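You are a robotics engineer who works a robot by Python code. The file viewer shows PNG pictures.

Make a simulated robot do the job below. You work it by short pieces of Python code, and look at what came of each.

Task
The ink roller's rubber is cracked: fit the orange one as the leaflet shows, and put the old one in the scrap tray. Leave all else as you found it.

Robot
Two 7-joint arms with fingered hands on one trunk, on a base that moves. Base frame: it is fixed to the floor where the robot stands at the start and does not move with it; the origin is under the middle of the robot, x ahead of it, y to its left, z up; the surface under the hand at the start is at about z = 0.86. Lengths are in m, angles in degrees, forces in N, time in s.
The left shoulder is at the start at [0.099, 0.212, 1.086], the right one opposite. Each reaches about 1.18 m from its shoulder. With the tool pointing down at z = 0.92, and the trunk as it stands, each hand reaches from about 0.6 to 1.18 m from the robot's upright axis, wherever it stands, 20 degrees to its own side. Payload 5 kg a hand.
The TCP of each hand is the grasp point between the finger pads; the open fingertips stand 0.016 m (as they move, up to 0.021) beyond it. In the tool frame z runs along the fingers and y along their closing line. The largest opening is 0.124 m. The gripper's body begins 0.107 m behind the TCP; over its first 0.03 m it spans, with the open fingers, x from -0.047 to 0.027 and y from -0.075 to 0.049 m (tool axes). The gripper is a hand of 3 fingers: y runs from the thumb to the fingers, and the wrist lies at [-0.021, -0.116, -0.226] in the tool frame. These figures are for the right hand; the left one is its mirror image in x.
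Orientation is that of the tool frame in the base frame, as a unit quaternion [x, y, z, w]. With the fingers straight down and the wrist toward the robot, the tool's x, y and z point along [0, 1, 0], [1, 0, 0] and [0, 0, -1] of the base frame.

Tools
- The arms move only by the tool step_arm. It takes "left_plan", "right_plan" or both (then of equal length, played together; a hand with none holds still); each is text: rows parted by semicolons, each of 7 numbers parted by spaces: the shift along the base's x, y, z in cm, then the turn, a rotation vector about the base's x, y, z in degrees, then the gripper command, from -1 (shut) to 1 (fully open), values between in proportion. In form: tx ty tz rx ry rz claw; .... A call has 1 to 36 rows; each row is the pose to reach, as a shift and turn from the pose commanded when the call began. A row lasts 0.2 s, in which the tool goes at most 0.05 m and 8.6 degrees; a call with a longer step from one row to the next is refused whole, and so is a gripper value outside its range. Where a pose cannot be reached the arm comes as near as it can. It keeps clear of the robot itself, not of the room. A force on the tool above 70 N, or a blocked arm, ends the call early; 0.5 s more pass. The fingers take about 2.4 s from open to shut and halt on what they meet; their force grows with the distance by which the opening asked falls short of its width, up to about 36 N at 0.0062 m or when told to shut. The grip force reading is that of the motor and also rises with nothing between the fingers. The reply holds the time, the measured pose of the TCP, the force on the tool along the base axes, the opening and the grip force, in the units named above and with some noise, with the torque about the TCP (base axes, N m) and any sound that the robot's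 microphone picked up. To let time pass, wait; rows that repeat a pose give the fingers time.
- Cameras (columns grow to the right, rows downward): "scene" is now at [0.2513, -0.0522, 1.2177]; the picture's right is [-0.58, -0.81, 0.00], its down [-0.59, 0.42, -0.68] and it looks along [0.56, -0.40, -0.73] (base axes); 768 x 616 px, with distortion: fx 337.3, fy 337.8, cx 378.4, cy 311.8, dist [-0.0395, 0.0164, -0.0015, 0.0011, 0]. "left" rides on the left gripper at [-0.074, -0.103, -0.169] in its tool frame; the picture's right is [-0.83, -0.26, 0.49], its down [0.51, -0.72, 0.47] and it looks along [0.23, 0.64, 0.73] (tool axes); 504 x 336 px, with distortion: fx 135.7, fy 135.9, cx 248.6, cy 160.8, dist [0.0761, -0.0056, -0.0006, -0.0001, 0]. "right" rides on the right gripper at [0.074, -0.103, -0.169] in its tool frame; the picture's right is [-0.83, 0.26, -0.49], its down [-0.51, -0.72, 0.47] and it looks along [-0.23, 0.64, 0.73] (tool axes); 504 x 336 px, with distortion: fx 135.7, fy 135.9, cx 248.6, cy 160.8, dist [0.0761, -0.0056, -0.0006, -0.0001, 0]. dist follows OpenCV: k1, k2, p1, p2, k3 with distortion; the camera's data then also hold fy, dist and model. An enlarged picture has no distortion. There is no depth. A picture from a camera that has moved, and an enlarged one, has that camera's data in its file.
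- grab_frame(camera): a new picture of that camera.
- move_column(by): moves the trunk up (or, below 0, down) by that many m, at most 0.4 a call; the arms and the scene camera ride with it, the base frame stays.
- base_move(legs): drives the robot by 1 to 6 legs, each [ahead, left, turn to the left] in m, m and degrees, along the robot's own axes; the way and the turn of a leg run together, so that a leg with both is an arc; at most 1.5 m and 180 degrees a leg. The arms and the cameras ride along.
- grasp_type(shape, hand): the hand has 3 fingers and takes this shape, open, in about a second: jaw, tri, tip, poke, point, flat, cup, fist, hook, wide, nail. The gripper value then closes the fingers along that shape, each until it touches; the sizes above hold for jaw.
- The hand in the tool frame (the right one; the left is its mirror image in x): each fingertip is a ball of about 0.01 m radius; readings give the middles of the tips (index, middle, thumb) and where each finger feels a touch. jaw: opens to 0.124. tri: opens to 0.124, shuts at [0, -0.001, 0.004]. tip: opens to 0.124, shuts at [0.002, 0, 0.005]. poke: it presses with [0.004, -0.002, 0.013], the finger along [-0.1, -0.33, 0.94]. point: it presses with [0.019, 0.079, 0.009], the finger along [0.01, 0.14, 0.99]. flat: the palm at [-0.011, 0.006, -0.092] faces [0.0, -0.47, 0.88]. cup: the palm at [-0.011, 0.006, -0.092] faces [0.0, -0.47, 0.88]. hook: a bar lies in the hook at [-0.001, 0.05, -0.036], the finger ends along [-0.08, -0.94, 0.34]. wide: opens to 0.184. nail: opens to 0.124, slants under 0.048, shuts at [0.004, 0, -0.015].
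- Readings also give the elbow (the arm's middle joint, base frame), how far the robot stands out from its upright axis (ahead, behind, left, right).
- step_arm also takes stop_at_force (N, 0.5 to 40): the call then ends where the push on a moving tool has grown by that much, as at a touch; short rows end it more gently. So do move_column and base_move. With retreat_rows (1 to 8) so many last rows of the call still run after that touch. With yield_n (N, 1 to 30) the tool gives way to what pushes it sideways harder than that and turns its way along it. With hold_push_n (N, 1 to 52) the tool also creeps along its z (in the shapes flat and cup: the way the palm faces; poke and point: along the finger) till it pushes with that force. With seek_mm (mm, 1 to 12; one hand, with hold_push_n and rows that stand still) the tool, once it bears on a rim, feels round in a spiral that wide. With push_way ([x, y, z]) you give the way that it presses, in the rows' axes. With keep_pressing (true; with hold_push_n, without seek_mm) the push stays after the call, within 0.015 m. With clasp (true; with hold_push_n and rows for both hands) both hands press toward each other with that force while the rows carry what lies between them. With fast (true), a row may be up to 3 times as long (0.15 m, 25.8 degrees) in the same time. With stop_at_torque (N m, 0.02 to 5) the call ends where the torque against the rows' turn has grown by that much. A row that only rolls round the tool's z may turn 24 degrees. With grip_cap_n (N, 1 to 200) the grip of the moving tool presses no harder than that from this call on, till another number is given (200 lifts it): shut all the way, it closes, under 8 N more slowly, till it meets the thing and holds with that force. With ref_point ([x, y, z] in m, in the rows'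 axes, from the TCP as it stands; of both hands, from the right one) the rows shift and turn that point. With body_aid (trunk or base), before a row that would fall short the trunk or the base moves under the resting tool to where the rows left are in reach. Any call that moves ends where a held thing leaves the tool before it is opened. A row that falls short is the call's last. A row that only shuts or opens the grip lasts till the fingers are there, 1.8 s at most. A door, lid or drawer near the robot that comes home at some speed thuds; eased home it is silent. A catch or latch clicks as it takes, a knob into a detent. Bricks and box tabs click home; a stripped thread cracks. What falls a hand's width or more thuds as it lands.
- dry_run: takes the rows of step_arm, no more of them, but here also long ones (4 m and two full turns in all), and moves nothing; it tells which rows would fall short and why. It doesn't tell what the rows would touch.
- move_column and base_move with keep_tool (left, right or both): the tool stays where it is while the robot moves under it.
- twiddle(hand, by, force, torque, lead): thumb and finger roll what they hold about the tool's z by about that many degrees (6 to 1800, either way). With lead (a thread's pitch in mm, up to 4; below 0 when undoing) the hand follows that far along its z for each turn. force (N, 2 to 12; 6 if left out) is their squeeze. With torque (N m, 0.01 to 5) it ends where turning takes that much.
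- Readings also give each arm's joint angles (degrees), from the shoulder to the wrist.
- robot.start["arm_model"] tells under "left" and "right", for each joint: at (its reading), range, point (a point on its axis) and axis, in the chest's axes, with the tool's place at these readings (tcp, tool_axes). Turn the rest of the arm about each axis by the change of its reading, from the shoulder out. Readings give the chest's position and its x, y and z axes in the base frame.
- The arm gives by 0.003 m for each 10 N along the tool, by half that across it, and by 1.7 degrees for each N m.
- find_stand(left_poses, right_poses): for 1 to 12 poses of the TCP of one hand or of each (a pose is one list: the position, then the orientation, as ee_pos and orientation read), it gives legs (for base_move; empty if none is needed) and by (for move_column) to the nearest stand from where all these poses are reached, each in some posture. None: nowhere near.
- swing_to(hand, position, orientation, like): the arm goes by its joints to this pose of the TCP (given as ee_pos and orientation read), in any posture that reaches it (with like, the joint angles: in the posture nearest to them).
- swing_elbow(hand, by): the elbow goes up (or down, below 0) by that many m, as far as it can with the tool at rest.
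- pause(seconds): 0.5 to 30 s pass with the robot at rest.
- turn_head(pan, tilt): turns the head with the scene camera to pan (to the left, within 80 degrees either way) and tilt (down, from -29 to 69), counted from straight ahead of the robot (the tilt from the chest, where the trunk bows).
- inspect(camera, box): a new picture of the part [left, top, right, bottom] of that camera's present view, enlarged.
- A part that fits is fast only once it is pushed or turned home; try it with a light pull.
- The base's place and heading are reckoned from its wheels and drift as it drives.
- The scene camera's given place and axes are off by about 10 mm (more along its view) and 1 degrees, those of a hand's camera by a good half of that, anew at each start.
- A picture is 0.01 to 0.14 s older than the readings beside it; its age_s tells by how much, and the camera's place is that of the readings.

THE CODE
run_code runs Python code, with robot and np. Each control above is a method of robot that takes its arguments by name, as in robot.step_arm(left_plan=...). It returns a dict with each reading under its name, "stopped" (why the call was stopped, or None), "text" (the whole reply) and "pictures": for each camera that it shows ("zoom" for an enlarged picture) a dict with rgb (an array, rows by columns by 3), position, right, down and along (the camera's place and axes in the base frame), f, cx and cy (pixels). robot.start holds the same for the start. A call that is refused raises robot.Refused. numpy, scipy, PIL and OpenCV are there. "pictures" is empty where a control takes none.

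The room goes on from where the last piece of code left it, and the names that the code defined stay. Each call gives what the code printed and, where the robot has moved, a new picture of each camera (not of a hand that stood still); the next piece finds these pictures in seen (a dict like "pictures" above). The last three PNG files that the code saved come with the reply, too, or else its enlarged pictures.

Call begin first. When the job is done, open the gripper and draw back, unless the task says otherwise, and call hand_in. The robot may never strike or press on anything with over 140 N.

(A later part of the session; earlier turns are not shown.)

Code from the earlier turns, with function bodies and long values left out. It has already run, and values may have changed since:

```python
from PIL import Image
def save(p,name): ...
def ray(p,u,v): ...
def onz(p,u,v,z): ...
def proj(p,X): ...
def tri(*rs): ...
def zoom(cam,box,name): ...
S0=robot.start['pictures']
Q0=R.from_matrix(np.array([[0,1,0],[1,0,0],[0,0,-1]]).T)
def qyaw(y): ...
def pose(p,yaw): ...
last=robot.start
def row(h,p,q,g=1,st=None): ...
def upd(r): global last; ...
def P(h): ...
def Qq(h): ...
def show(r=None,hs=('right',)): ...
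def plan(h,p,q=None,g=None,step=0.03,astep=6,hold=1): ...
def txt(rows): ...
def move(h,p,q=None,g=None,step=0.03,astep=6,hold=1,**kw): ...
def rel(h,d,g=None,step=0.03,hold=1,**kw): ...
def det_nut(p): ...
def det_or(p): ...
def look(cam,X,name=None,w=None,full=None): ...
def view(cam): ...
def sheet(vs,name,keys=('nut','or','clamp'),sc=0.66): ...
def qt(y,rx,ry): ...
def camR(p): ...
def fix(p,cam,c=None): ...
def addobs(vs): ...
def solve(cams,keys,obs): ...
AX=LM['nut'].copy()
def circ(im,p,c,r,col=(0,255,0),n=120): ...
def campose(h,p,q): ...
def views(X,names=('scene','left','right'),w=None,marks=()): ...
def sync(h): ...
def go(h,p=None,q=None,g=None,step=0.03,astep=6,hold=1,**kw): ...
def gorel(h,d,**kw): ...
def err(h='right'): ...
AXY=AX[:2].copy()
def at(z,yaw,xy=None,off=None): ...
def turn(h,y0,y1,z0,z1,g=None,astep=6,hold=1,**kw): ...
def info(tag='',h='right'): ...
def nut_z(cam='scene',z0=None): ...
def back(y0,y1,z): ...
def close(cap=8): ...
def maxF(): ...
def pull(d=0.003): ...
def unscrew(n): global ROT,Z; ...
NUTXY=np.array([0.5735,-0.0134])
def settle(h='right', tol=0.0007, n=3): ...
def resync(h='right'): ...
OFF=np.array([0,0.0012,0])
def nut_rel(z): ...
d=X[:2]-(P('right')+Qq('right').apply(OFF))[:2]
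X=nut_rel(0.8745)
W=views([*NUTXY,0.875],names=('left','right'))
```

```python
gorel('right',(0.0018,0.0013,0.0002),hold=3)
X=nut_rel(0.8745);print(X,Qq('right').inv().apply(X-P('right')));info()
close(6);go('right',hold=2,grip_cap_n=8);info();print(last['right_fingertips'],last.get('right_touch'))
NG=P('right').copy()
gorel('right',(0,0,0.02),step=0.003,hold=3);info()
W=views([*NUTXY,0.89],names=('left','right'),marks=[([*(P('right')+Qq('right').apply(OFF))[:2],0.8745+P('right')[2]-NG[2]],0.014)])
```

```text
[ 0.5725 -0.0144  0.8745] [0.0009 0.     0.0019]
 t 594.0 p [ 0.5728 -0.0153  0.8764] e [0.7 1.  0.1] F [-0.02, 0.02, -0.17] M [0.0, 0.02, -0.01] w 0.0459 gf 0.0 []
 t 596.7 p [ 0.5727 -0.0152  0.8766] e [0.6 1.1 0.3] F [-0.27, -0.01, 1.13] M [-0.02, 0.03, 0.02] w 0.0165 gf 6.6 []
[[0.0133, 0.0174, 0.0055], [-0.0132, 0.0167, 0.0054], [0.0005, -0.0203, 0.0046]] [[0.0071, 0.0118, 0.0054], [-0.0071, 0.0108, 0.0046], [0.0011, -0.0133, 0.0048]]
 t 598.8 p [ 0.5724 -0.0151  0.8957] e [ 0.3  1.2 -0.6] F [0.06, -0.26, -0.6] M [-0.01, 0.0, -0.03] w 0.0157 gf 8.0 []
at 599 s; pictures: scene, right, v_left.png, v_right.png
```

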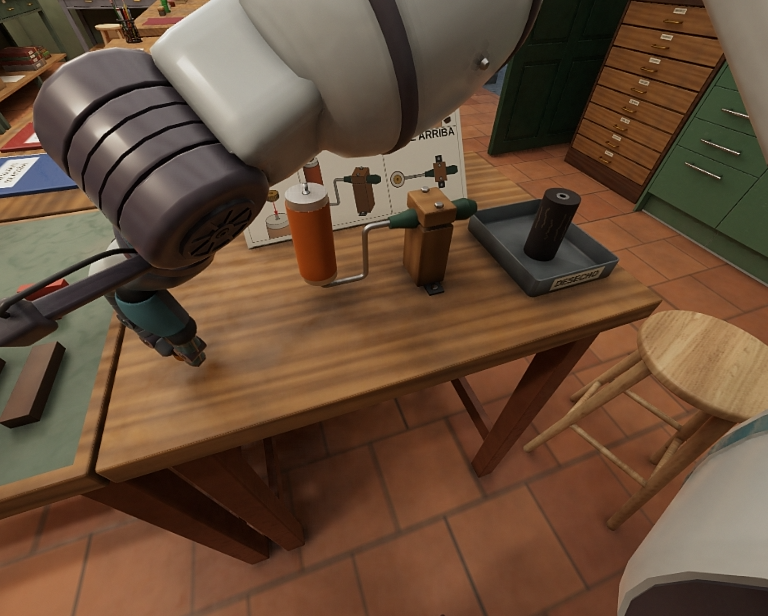

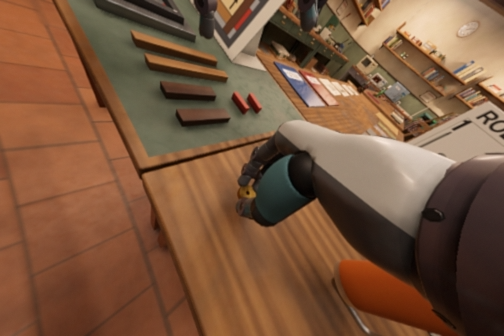

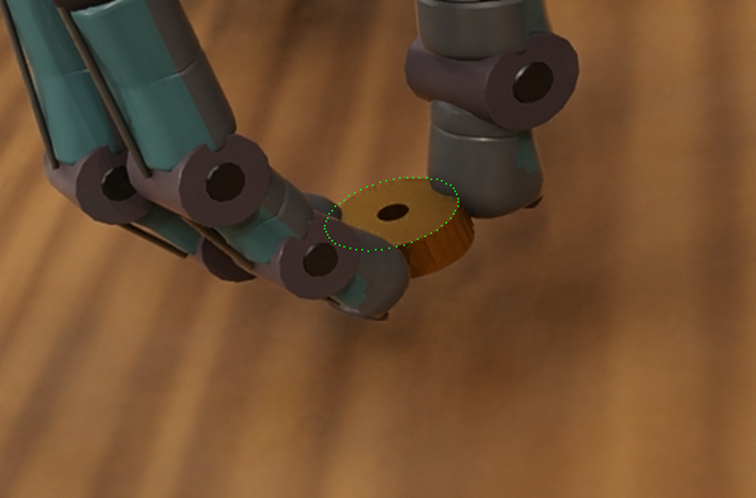

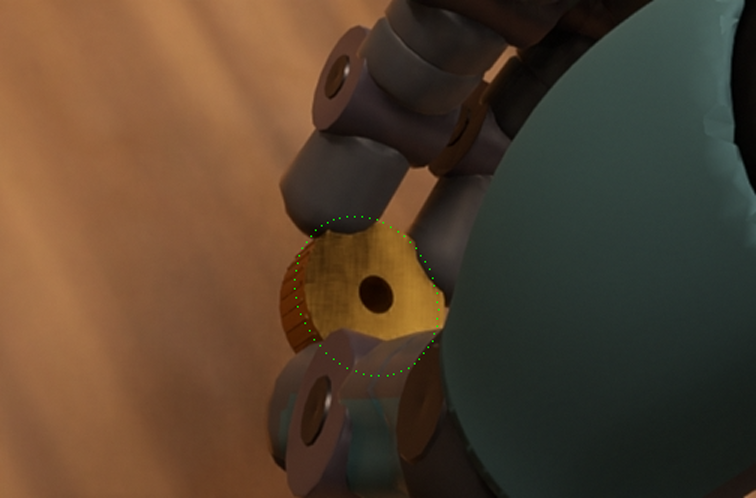

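```python
go('right',*at(1.085,20,NUTXY),step=0.02)
go('right',*at(1.085,20),step=0.02,hold=2)
gorel('left',(0,-0.08,0))
go('right',*at(1.054,20),step=0.006,hold=3);settle(tol=0.0009);info()
zt=P('right')[2]-0.002
W=views([AX[0],AX[1],1.04],marks=[([*AXY,zt],0.014),([*AXY,zt],0.003),([*AXY,zt-0.0145],0.007),([*AXY,1.0313],0.002)])
```

```text
t 607.6 p [ 0.5859 -0.2036  1.0539] e [ 0.6 -0.6 -0.1] F [0.5, 0.47, -0.15] M [-0.01, -0.01, -0.02] w 0.0157 gf 7.8 []
at 608 s; pictures: scene, right, left, v_scene.png, v_left.png, v_right.png
```

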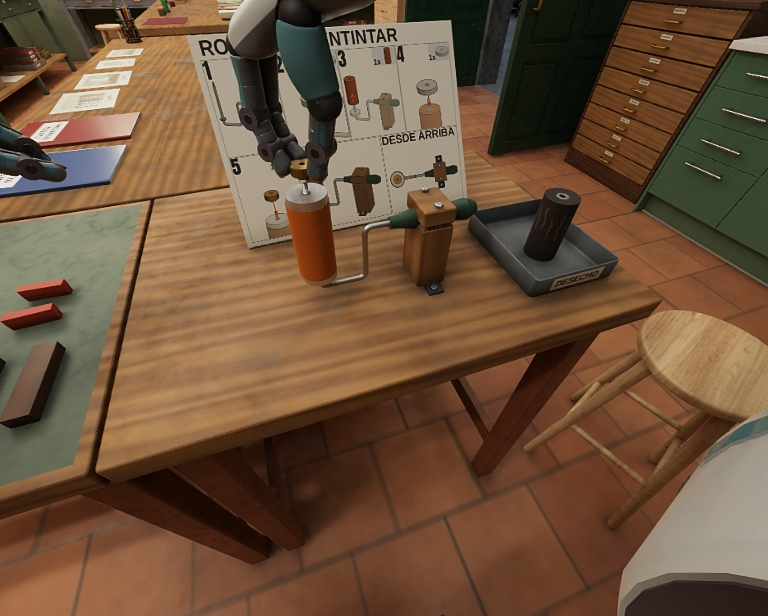

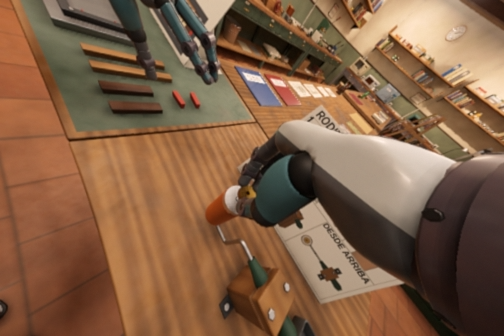

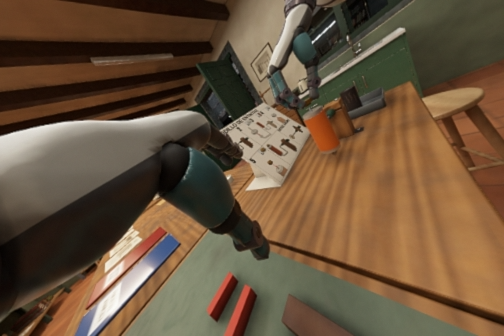

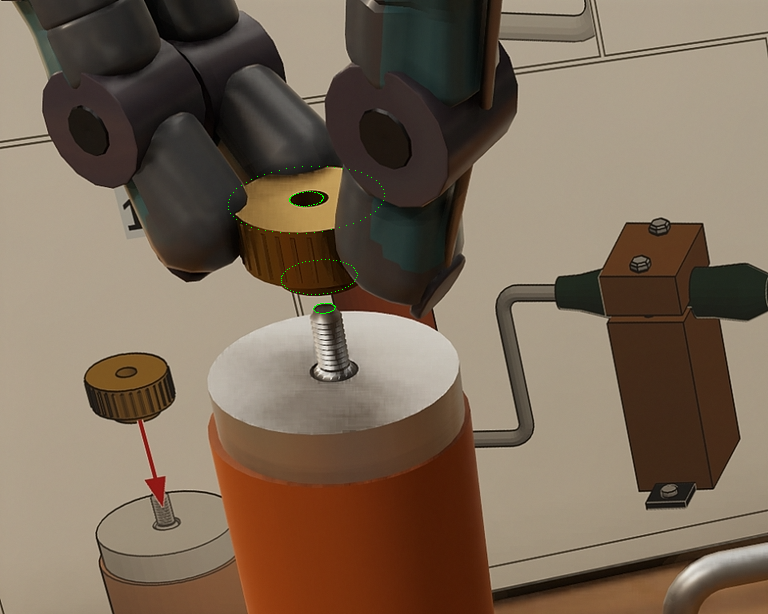

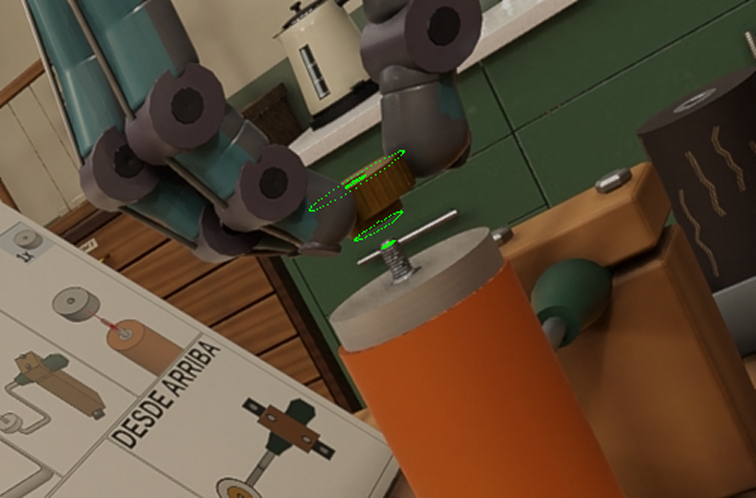

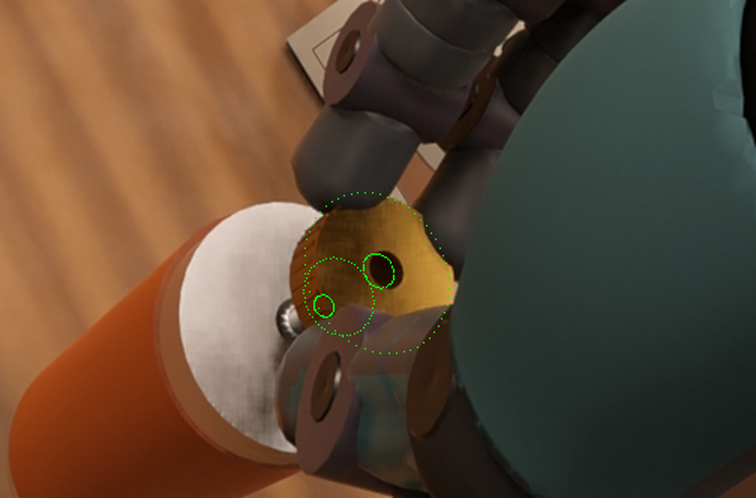

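```python
gorel('right',(0,0.0003,-0.008),step=0.0008,hold=3,stop_at_force=3);info()
if not last['stopped']:
    gorel('right',(0,0,-0.009),step=0.0007,hold=3,stop_at_force=3)
upd(robot.pause(seconds=0.6));info()
zt=P('right')[2]-0.002
W=views([AX[0],AX[1],1.035],marks=[([*AXY,zt],0.014),([*AXY,zt],0.003)])
```

```text
t 610.6 p [ 0.5878 -0.2027  1.0461] e [ 2.5 -0.   0.1] F [0.1, 0.2, -0.39] M [0.0, 0.0, -0.03] w 0.0157 gf 8.2 []
STOP stopped in row 8 (right hand): the force on the tool changed by as much as was asked; the commanded pose now lies on the row's line, as far along as the tool got
 t 613.2 p [ 0.5866 -0.2025  1.0414] e [0. 0. 0.] F [1.3, -0.81, -1.05] M [0.01, -0.01, -0.01] w 0.0158 gf 7.9 []
at 613 s; pictures: scene, right, v_scene.png, v_left.png, v_right.png
```

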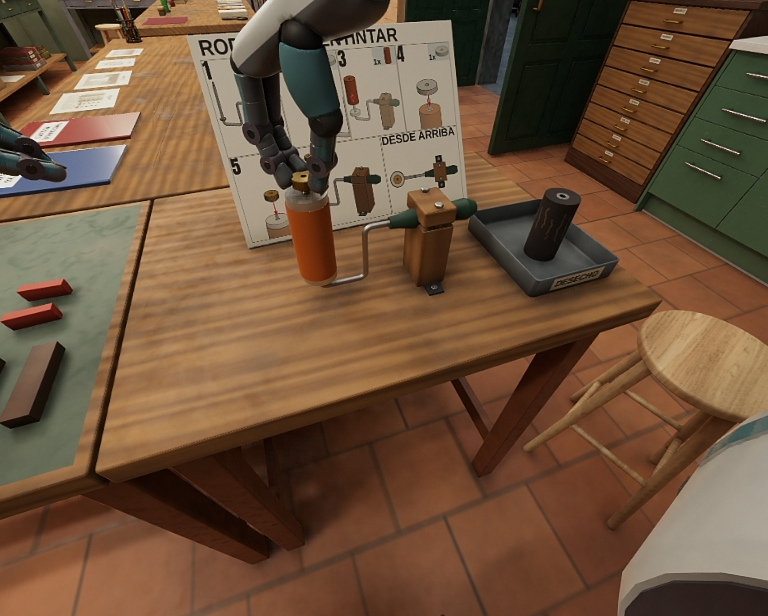

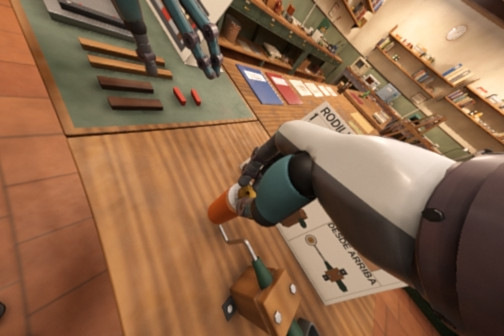

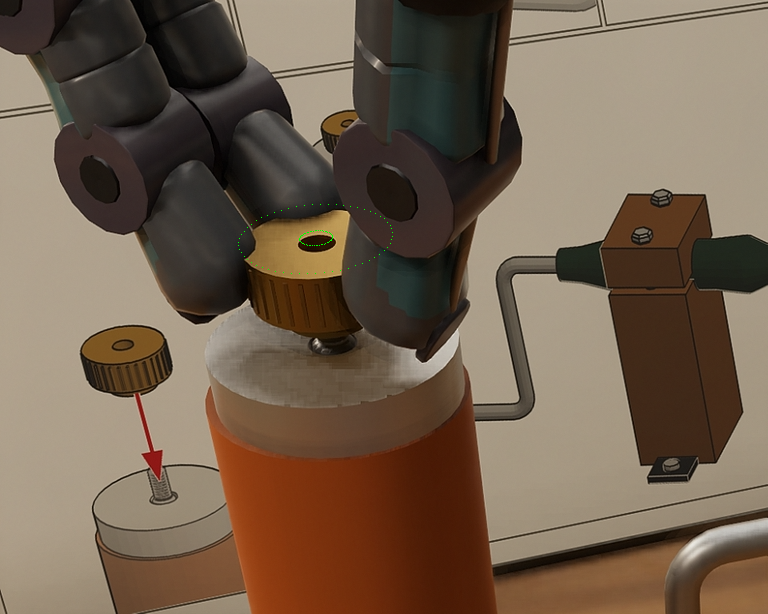

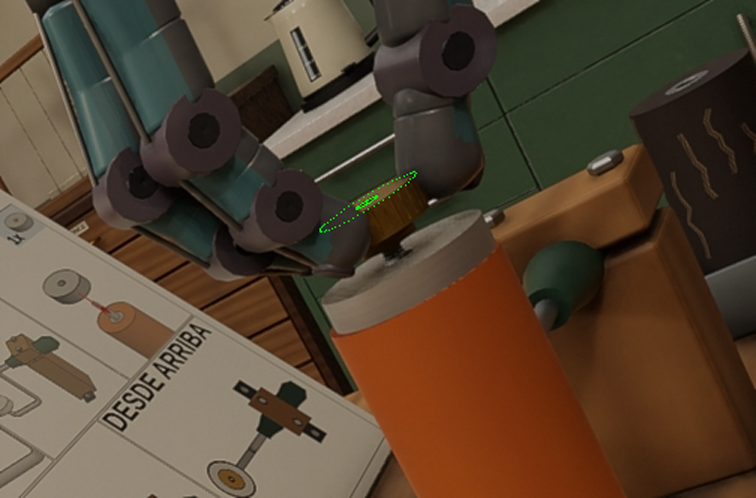

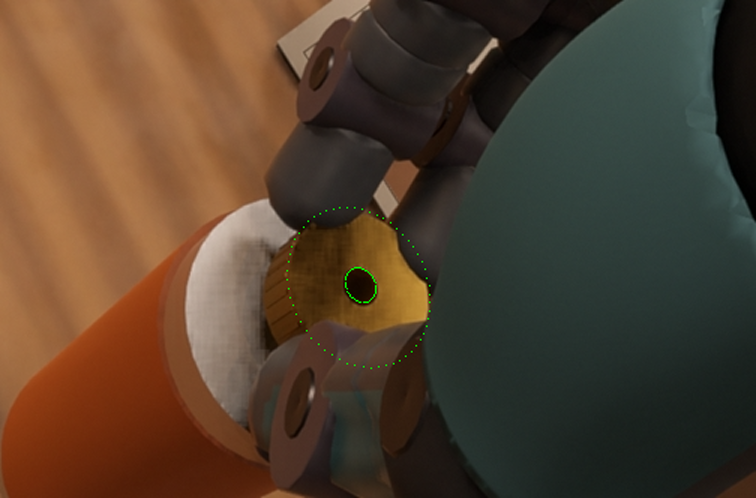

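```python
AXY=np.array([0.587,-0.2026])
Z=1.0402
go('right',*at(Z,20),hold=3);info('push')
turn('right',20,-20,Z,Z-0.0001,astep=4,hold=3);Z-=0.0001;info('turned');ROT=40
Z=1.0388
back(-20,105,Z);info('back')
W=views([AX[0],AX[1],1.035],names=('scene',),marks=[([*AX[:2],1.0385],0.014)])
close();info('closed')
turn('right',105,-15,Z,Z-0.0008,hold=3);Z-=0.00033;ROT+=120;info('turned')
f=pull(0.003);info('pull')
gorel('right',(0,0,-0.003),step=0.0015,hold=2);info()
W=views([AX[0],AX[1],1.035],names=('left',),marks=[([*AX[:2],1.0385],0.014)])
```

```text
push t 614.1 p [ 0.5864 -0.2024  1.0411] e [0.5 0.6 0.9] F [2.28, -1.58, 1.88] M [-0.01, -0.02, -0.04] w 0.0158 gf 8.1 []
turned t 616.8 p [ 0.586  -0.2022  1.0408] e [ 0.1 -0.   0.7] F [0.66, -1.78, 1.26] M [-0.01, 0.0, 0.01] w 0.0158 gf 7.7 []
back t 622.4 p [ 0.5871 -0.2038  1.0399] e [-0.2 -0.   1.1] F [-0.2, -0.5, 0.36] M [-0.02, -0.02, 0.0] w 0.0419 gf 0.1 []
closed t 624.1 p [ 0.5879 -0.2029  1.0387] e [ 0.6  0.9 -0.1] F [0.25, -0.32, 0.24] M [-0.01, -0.02, 0.01] w 0.0174 gf 7.9 []
turned t 628.9 p [ 0.5844 -0.2017  1.0388] e [-1.4  0.6  0.8] F [-2.24, -1.42, 0.28] M [0.0, 0.04, 0.0] w 0.0189 gf 7.8 []
pull t 630.2 p [ 0.5855 -0.2025  1.0396] e [-0.3 -0.2 -1.4] F [-1.54, -0.05, -5.87] M [-0.04, 0.01, 0.03] w 0.0189 gf 7.8 []
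 t 631.5 p [ 0.5853 -0.2028  1.0392] e [-0.5 -0.5  1.2] F [-0.94, -0.27, -0.43] M [0.01, -0.02, 0.01] w 0.0169 gf 4.7 []
at 631 s; pictures: scene, right, v_scene.png, v_left.png
```

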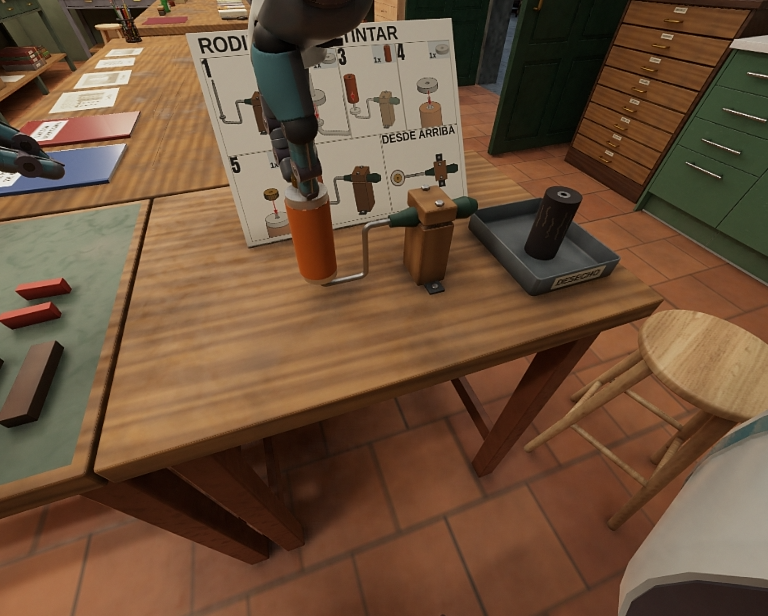

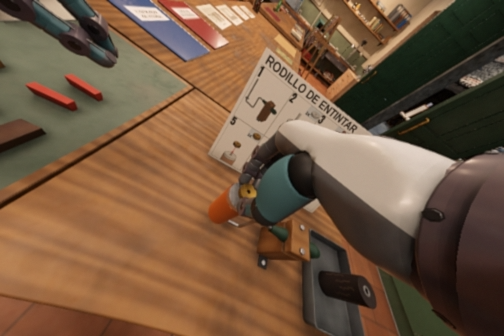

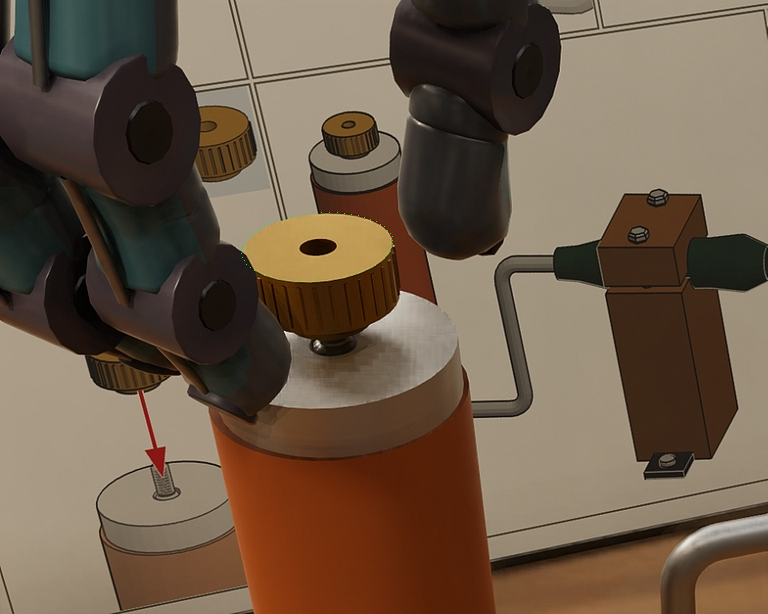

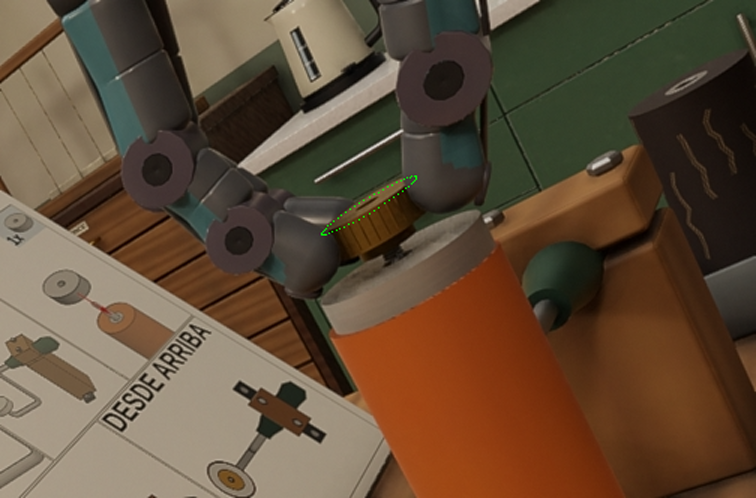

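```python
AXY=np.array([0.5866,-0.2026]);OFF=np.array([0,0.0015,0])
Z=1.038
def screw(n):
    global Z,ROT,YW
    for k in range(n):
        back(YW,105,Z);zz=nut_z(z0=1.036)
        close()
        z1=max(Z-0.00033,1.036)
        r=turn('right',105,-15,Z,z1,hold=3,stop_at_torque=0.16);Z=z1
        YW=float((Qq('right')*Q0.inv()).as_rotvec(degrees=True)[2]);ROT+=105-YW
        info(f'{ROT:.0f} before: {zz} yaw {YW:.0f}')
        if r['stopped'] or maxF()>10: return
YW=-15
screw(6)
W=views([AX[0],AX[1],1.035],names=('left',),marks=[(AX,0.014)])
```

```text
280 before: [ 0.5864 -0.2026  1.0379] yaw -15 t 643.2 p [ 0.5857 -0.2022  1.0381] e [0.5 0.  0.4] F [-0.46, 2.47, 0.26] M [0.01, 0.0, 0.06] w 0.017 gf 7.7 []
400 before: [ 0.5864 -0.2025  1.0376] yaw -15 t 656.1 p [ 0.5855 -0.2014  1.0379] e [0.3 0.8 0.6] F [-1.03, -0.21, 0.07] M [-0.06, 0.0, 0.05] w 0.017 gf 8.8 []
521 before: [ 0.5864 -0.2026  1.0373] yaw -15 t 668.2 p [ 0.5859 -0.2017  1.0385] e [0.7 0.5 1.5] F [-0.11, 0.77, -0.09] M [0.01, -0.03, 0.05] w 0.0187 gf 8.0 []
641 before: [ 0.5864 -0.2026  1.037 ] yaw -15 t 683.1 p [ 0.5866 -0.2006  1.0371] e [1.4 1.6 0.4] F [0.46, 0.19, 0.05] M [0.0, -0.02, 0.04] w 0.0152 gf 5.2 []
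761 before: [ 0.5864 -0.2025  1.0365] yaw -15 t 697.8 p [ 0.5845 -0.2024  1.0381] e [-0.7 -0.2  1.7] F [-0.33, -1.24, -0.26] M [-0.01, -0.04, 0.03] w 0.017 gf 8.2 []
881 before: [ 0.5864 -0.2025  1.0362] yaw -15 t 713.1 p [ 0.5858 -0.2025  1.0362] e [ 0.6 -0.3  0.2] F [-0.21, -0.1, 0.12] M [0.01, 0.03, 0.02] w 0.0186 gf 7.8 []
at 713 s; pictures: scene, v_left.png
```

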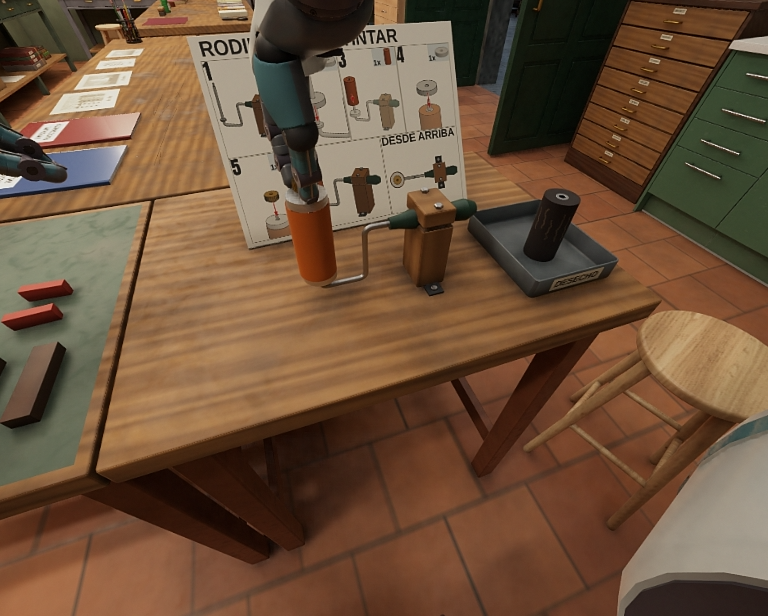

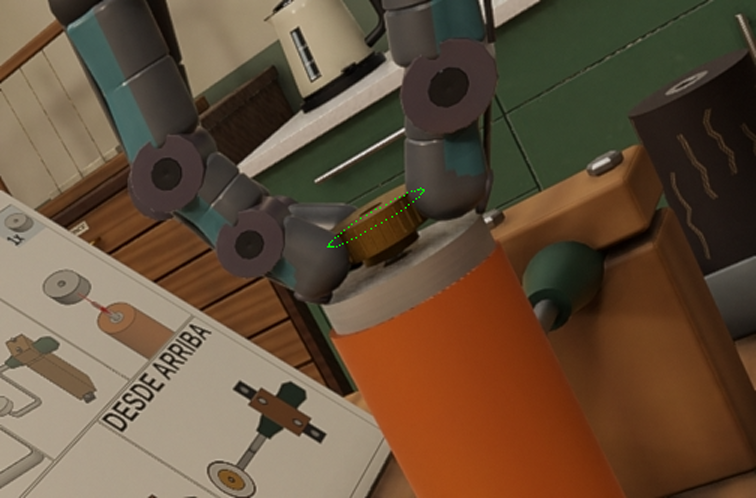

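```python
screw(6)
W=views([AX[0],AX[1],1.035],names=('left','scene'),marks=[(AX,0.014)])
```

```text
1002 before: [ 0.5864 -0.2025  1.0359] yaw -15 t 726.5 p [ 0.5852 -0.2009  1.0372] e [0.  1.3 1.2] F [2.47, -0.55, -0.19] M [0.0, -0.06, 0.05] w 0.0165 gf 7.3 []
1122 before: [ 0.5864 -0.2025  1.0356] yaw -15 t 738.6 p [ 0.5864 -0.2013  1.0365] e [1.2 0.9 0.5] F [1.25, 1.33, 0.2] M [0.0, 0.01, 0.06] w 0.0177 gf 8.5 []
1242 before: [ 0.5864 -0.2026  1.0352] yaw -15 t 754.0 p [ 0.584  -0.2023  1.0367] e [-1.2 -0.1  0.7] F [2.0, -1.56, -0.15] M [-0.01, -0.02, 0.04] w 0.0151 gf 8.2 []
1362 before: [ 0.5864 -0.2026  1.0348] yaw -15 t 766.5 p [ 0.5839 -0.2023  1.0369] e [-1.3 -0.1  0.9] F [1.2, -3.0, 0.38] M [-0.02, -0.01, 0.02] w 0.0175 gf 7.8 []
1482 before: [ 0.5864 -0.2026  1.0347] yaw -15 t 780.1 p [ 0.5854 -0.2     1.0369] e [0.2 2.2 0.9] F [0.46, 2.26, -0.06] M [-0.01, 0.0, 0.14] w 0.0175 gf 7.9 []
STOP stopped in row 8 (right hand): the torque grew by the amount asked; the commanded pose is now the measured one
1525 before: [ 0.5864 -0.2025  1.0342] yaw 62 t 792.5 p [ 0.5856 -0.2024  1.0358] e [0. 0. 0.] F [-0.7, 0.6, 0.8] M [0.07, 0.03, 0.2] w 0.018 gf 8.2 []
at 793 s; pictures: scene, right, v_left.png, v_scene.png
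```

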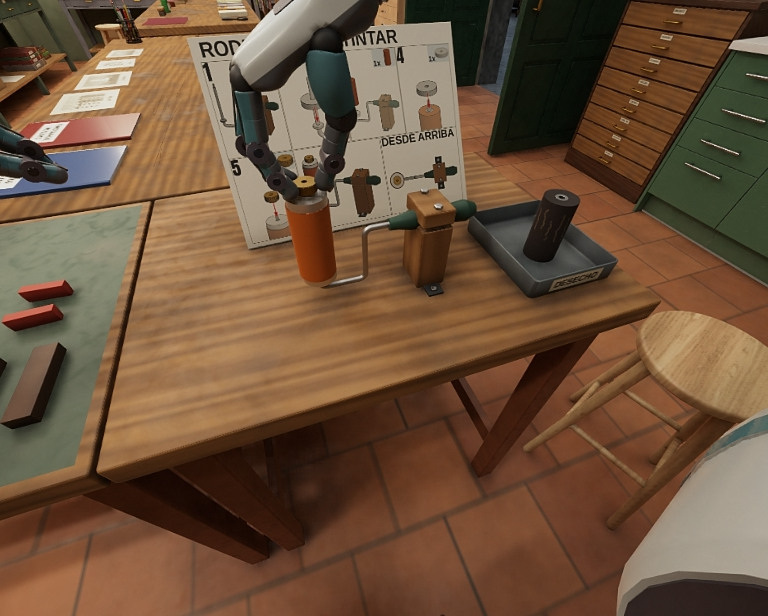

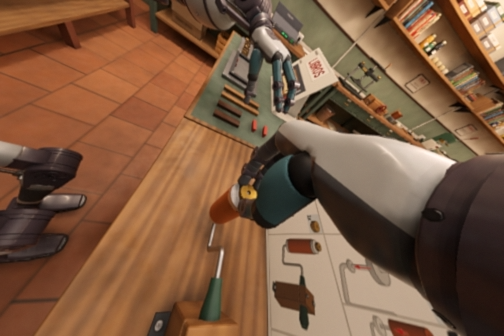

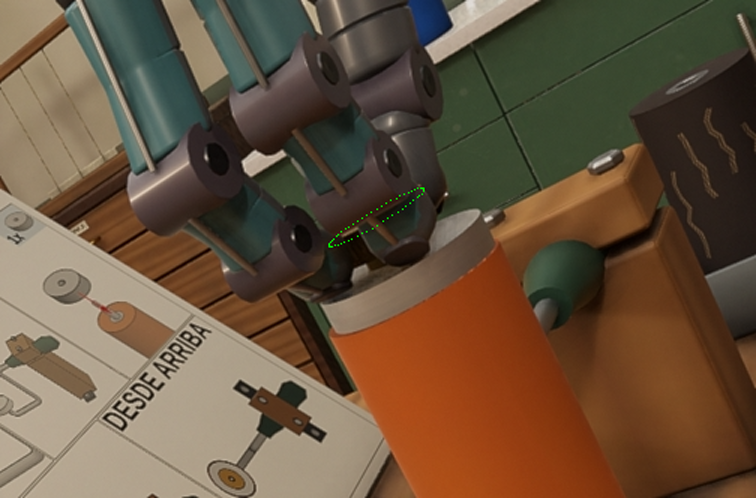

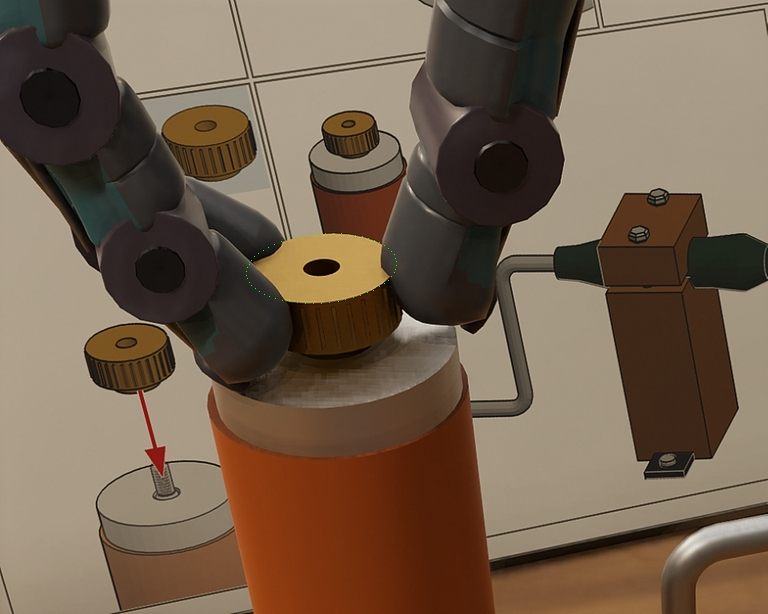

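```python
go('right',g=-0.3,hold=2)
go('right',*at(1.036,70),hold=3)
close(14);go('right',hold=2);info('closed')
y=70
def mz(n=4):
    v=[]
    for i in range(n): upd(robot.pause(seconds=0.5));v.append(last['right_moment'][2])
    return np.mean(v)
for i in range(10):
    turn('right',y,y-5,1.036,1.036,astep=2.5,hold=1);y-=5
    m=mz(3);print(y,round(m,3),last['right_fingertips'],last['right_mean force'],[l for l in last['text'].split('\n') if 'sound' in l or 'hear' in l])
    if m>0.29 or last['stopped']: break
```

```text
closed t 797.9 p [ 0.5851 -0.2029  1.0363] e [-1.   1.1  0.3] F [-0.84, -1.97, 0.06] M [0.03, 0.01, 0.06] w 0.0178 gf 14.2 []
65 0.103 [[0.0128, 0.0174, 0.0041], [-0.012, 0.0174, 0.0037], [-0.0009, -0.0196, 0.0035]] [-2.29, -1.41, -0.6] []
60 0.2 [[0.0117, 0.0181, 0.0044], [-0.0123, 0.0183, 0.005], [-0.0006, -0.018, 0.0029]] [-2.19, 1.85, -0.27] []
55 0.197 [[0.0117, 0.0181, 0.0044], [-0.0123, 0.0183, 0.005], [-0.0008, -0.0185, 0.0043]] [1.16, -1.35, -0.62] []
50 0.23 [[0.0117, 0.0181, 0.0044], [-0.0123, 0.0183, 0.005], [-0.0008, -0.0185, 0.0043]] [2.7, -2.39, 0.51] []
45 0.233 [[0.0117, 0.0181, 0.0044], [-0.0133, 0.0165, 0.0037], [-0.0008, -0.0185, 0.0043]] [2.51, -3.2, 0.39] []
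40 0.003 [[0.0126, 0.0183, 0.0045], [-0.0133, 0.0165, 0.0037], [0.003, -0.0178, 0.0032]] [-1.65, -1.07, 0.06] []
35 0.003 [[0.0126, 0.0183, 0.0045], [-0.0129, 0.0178, 0.0036], [0.0013, -0.0181, 0.0035]] [-2.26, 1.22, 0.11] []
30 0.03 [[0.012, 0.017, 0.0037], [-0.0129, 0.0178, 0.0036], [-0.0012, -0.018, 0.0034]] [-3.11, 2.88, -0.39] []
25 0.113 [[0.012, 0.017, 0.0037], [-0.0111, 0.0179, 0.0054], [-0.0026, -0.0184, 0.0035]] [-3.59, 2.72, -0.32] []
20 0.25 [[0.0118, 0.0171, 0.004], [-0.0119, 0.0195, 0.0048], [-0.0018, -0.0191, 0.0028]] [-2.22, 2.4, 0.24] []
at 821 s; pictures: scene, right
```

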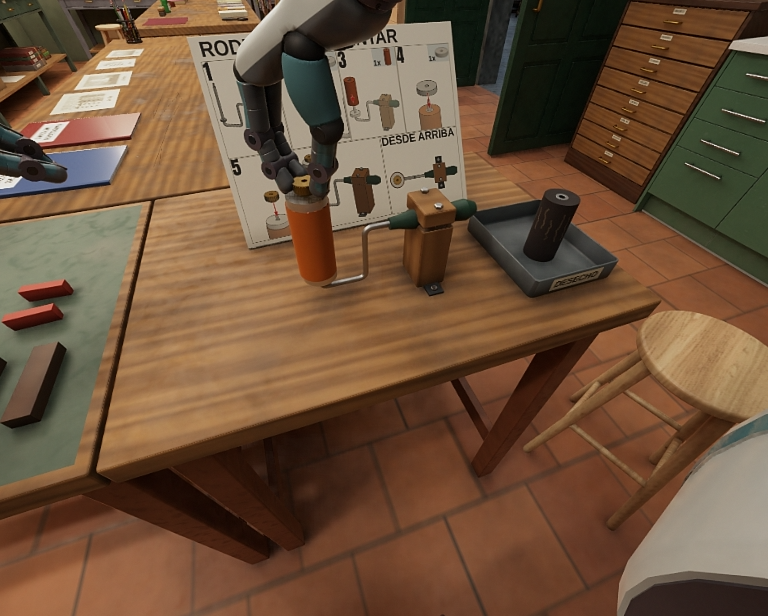

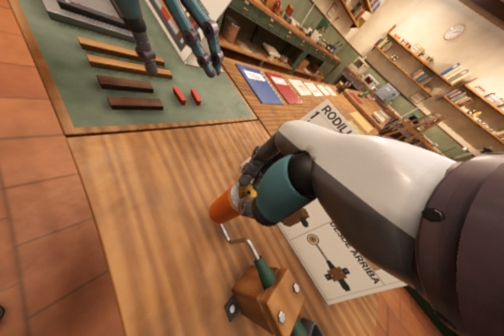

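```python
print(last['text'])
turn('right',20,17,1.036,1.036,astep=1.5,hold=1);print(last['text'].split('head pan')[1]);print(mz(4))
go('right',g=-0.3,hold=2);info()
gorel('right',(0,0,0.045),step=0.008,hold=2)
upd(robot.pause(seconds=0.5))
print(nut_z(z0=1.035))
W=views([AX[0],AX[1],1.025],marks=[(AX,0.014)])
```

```text
t: 821.2
left_ee_pos: [0.6889, 0.0714, 1.0198]
left_orientation: [0.939, 0.166, 0.051, 0.296]
left_contact_force: [-1.4, -0.3, 0.1]
left_mean force: [-0.26, -0.16, -0.21]
left_moment: [0.01, -0.01, 0.0]
left_gripper_width: 0.124
left_grasp_force: 0.2
left_shape: jaw
left_fingertips: [[-0.0085, 0.0721, 0.0044], [0.0158, 0.0721, 0.0048], [0.0001, -0.0718, 0.0023]]
left_joint angles: [99.8, 57.4, -49.8, 117.2, 107.8, -42.6, -22.2]
left_elbow: [0.3592, 0.6005, 0.9769]
right_ee_pos: [0.5841, -0.2023, 1.0371]
right_orientation: [0.573, 0.82, 0.002, 0.002]
right_contact_force: [-1.8, 1.2, -0.1]
right_mean force: [-2.22, 2.4, 0.24]
right_moment: [0.01, 0.01, 0.27]
right_gripper_width: 0.017
right_grasp_force: 13.9
right_shape: tri
right_fingertips: [[0.0118, 0.0171, 0.004], [-0.0119, 0.0195, 0.0048], [-0.0018, -0.0191, 0.0028]]
right_touch: [[0.007, 0.0138, 0.0044], [-0.0063, 0.0136, 0.0037], [-0.001, -0.0108, 0.0034]]
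right_joint angles: [8.0, 116.5, 47.9, 134.2, 91.0, -58.0, 48.6]
right_elbow: [0.2303, -0.6287, 1.2824]
trunk travel left (down, up): [-0.274, 0.29]
robot x, y, heading: [0.0037, -0.0063, 0.0]
stands out: [0.74, 0.298, 0.694, 0.717]
chest position: [0.0844, 0.0012, 1.0962]
chest axes: [[0.8063, -0.0001, -0.5915], [0.0, 1.0, -0.0002], [0.5915, 0.0001, 0.8063]]
head pan, tilt: [-35.4, 46.9]
, tilt: [-35.4, 46.9]
0.2475
 t 826.6 p [ 0.5848 -0.2027  1.0369] e [-0.4  0.3  0.9] F [-0.53, 0.49, -0.43] M [-0.01, 0.0, 0.01] w 0.0421 gf 0.1 []
[ 0.5864 -0.2026  1.0341]
at 829 s; pictures: scene, right, v_scene.png, v_left.png, v_right.png
```

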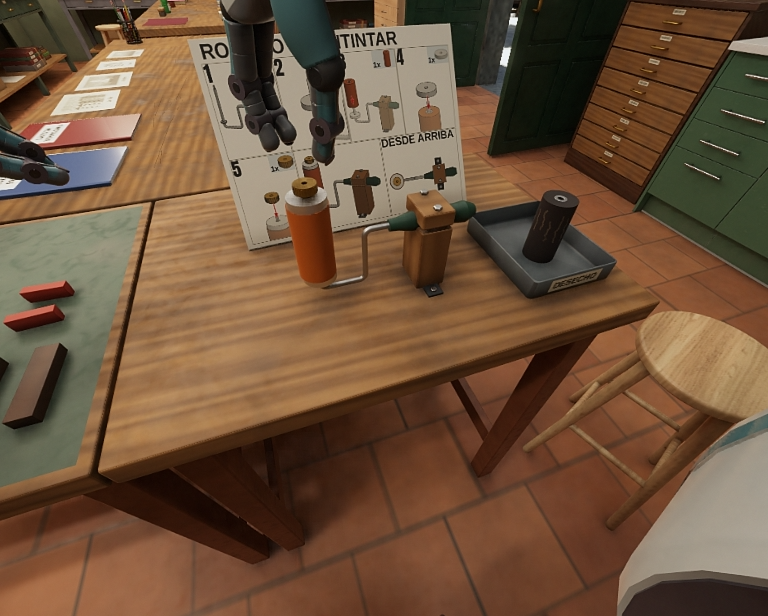

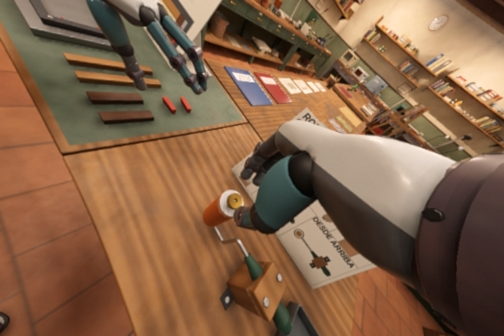

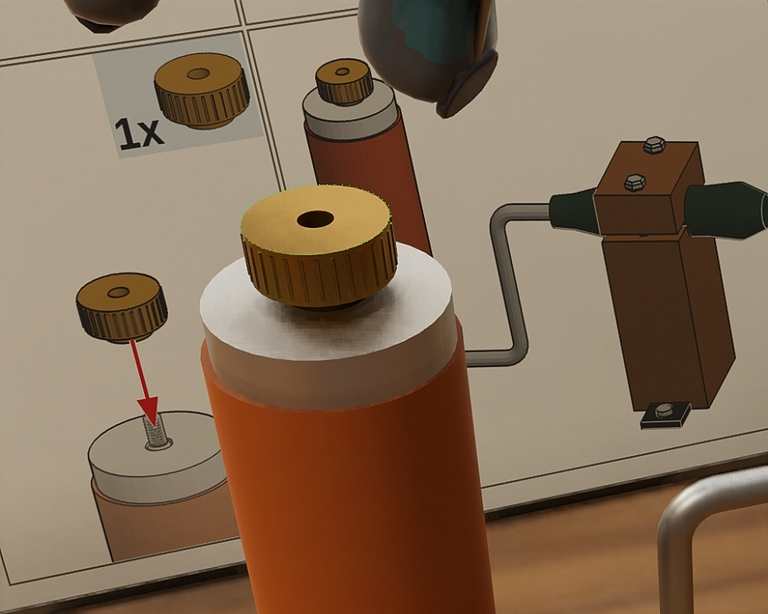

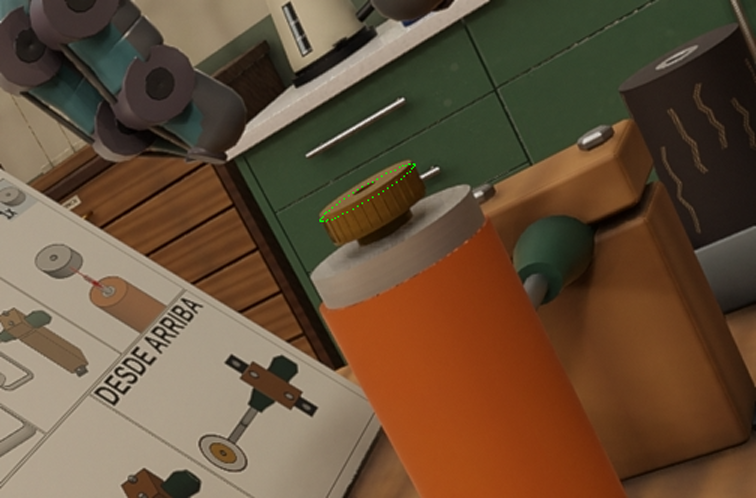

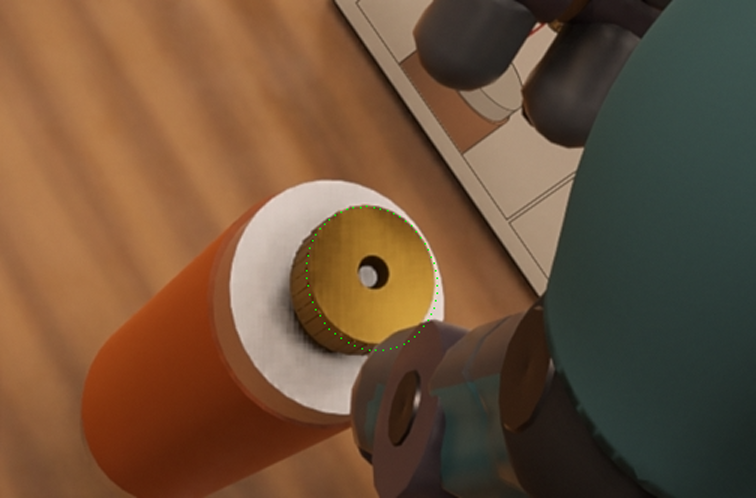

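```python
go('right',*at(1.05,70),step=0.01,hold=2)
go('right',*at(1.0358,70),step=0.004,hold=3)
close(20);go('right',hold=2);info('closed')
y=70
for i in range(10):
    turn('right',y,y-3,1.0358,1.0358,astep=1.5,hold=1);y-=3;tail=last['text'].split('head pan')[1].split('\n')[1:]
    m=mz(3);print(y,round(m,3),last['right_fingertips'],last['right_mean force'],tail)
    if m>0.32 or last['stopped']: break
```

```text
closed t 838.1 p [ 0.5846 -0.205   1.0353] e [-1.5 -1.  -0.5] F [-0.16, -0.09, -0.1] M [0.02, -0.05, 0.01] w 0.0187 gf 13.9 []
67 0.02 [[0.0115, 0.0183, 0.0053], [-0.0135, 0.0186, 0.0038], [0.0005, -0.0193, 0.0023]] [-1.51, -0.36, 0.12] []
64 0.09 [[0.0115, 0.0183, 0.0053], [-0.0129, 0.0191, 0.0037], [-0.001, -0.0172, 0.0031]] [-4.51, -1.6, -0.17] []
61 0.17 [[0.0115, 0.0183, 0.0053], [-0.0129, 0.0191, 0.0037], [-0.0012, -0.0166, 0.0035]] [-3.93, 0.81, 0.01] []
58 0.27 [[0.0128, 0.0174, 0.004], [-0.0129, 0.0191, 0.0037], [-0.0014, -0.0165, 0.0031]] [-3.48, -0.46, 0.32] []
55 0.303 [[0.0128, 0.0174, 0.004], [-0.0124, 0.0194, 0.0041], [-0.0014, -0.0165, 0.0031]] [-4.42, -1.22, 0.35] []
52 0.423 [[0.0128, 0.0174, 0.004], [-0.0124, 0.0194, 0.0041], [-0.0014, -0.0165, 0.0031]] [-5.04, -1.01, 0.25] []
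at 852 s; pictures: scene, right
```

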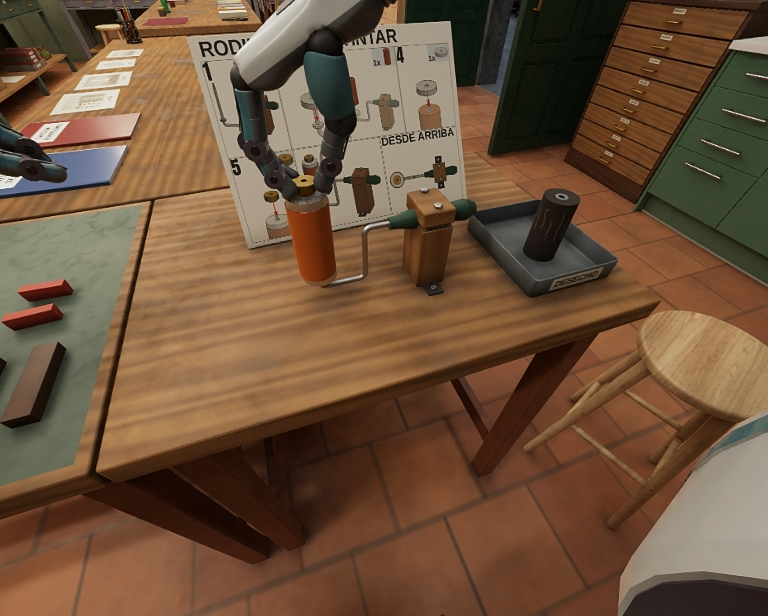

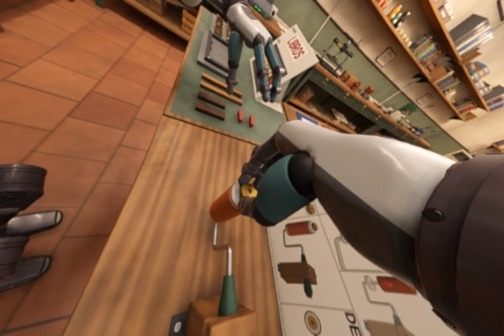

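```python
f=pull(0.002);info('pull')
gorel('right',(0,0,-0.002),step=0.001,hold=1)
go('right',g=-0.2,hold=2);info()
gorel('right',(0,0,0.06),step=0.008,hold=1)
go('right',*at(1.16,20),step=0.02,g=1,grip_cap_n=200)
go('right',(0.56,-0.42,1.23),qyaw(5),step=0.03,hold=2)
upd(robot.pause(seconds=1.0))
print(nut_z(z0=1.035))
W=views([AX[0],AX[1],0.965],w=190,names=('left',))
gorel('left',(0,0.02,0.18),step=0.03)
go('left',(0.70,0.10,1.23),qyaw(0),hold=2)
upd(robot.grasp_type(shape='jaw',hand='right'))
upd(robot.pause(seconds=2.0));show(hs=('left','right'))
W=views([AX[0],AX[1],0.965],w=190,names=('scene',))
fs=robot.grab_frame(camera='scene')['pictures']['scene']
Image.fromarray(np.hstack([S0['scene']['rgb'][:420],fs['rgb'][:420]])).save('cmp.png')
```

```text
pull t 852.8 p [ 0.5831 -0.2048  1.0359] e [-2.6 -1.  -1.9] F [-4.19, -1.01, -2.61] M [0.01, -0.02, 0.4] w 0.0187 gf 20.1 []
 t 855.9 p [ 0.5831 -0.2047  1.0358] e [-2.6 -0.9  0. ] F [-0.35, -0.19, -0.02] M [0.03, 0.0, -0.02] w 0.0505 gf 0.1 []
[ 0.5864 -0.2026  1.0343]
t 871.3 stopped None
  left p [0.6996 0.0995 1.2295] rv [-0.08  0.24 -0.08] F [0.0, -0.3, 0.0] M [0.03, 0.03, -0.02] w 0.124 gf 0.0
  right p [ 0.5596 -0.4202  1.2289] rv [-0.16  0.    4.78] F [0.9, 0.7, 0.4] M [-0.01, 0.01, -0.02] w 0.1165 gf 0.1
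at 872 s; pictures: scene, right, left, v_left.png, v_scene.png, cmp.png
```

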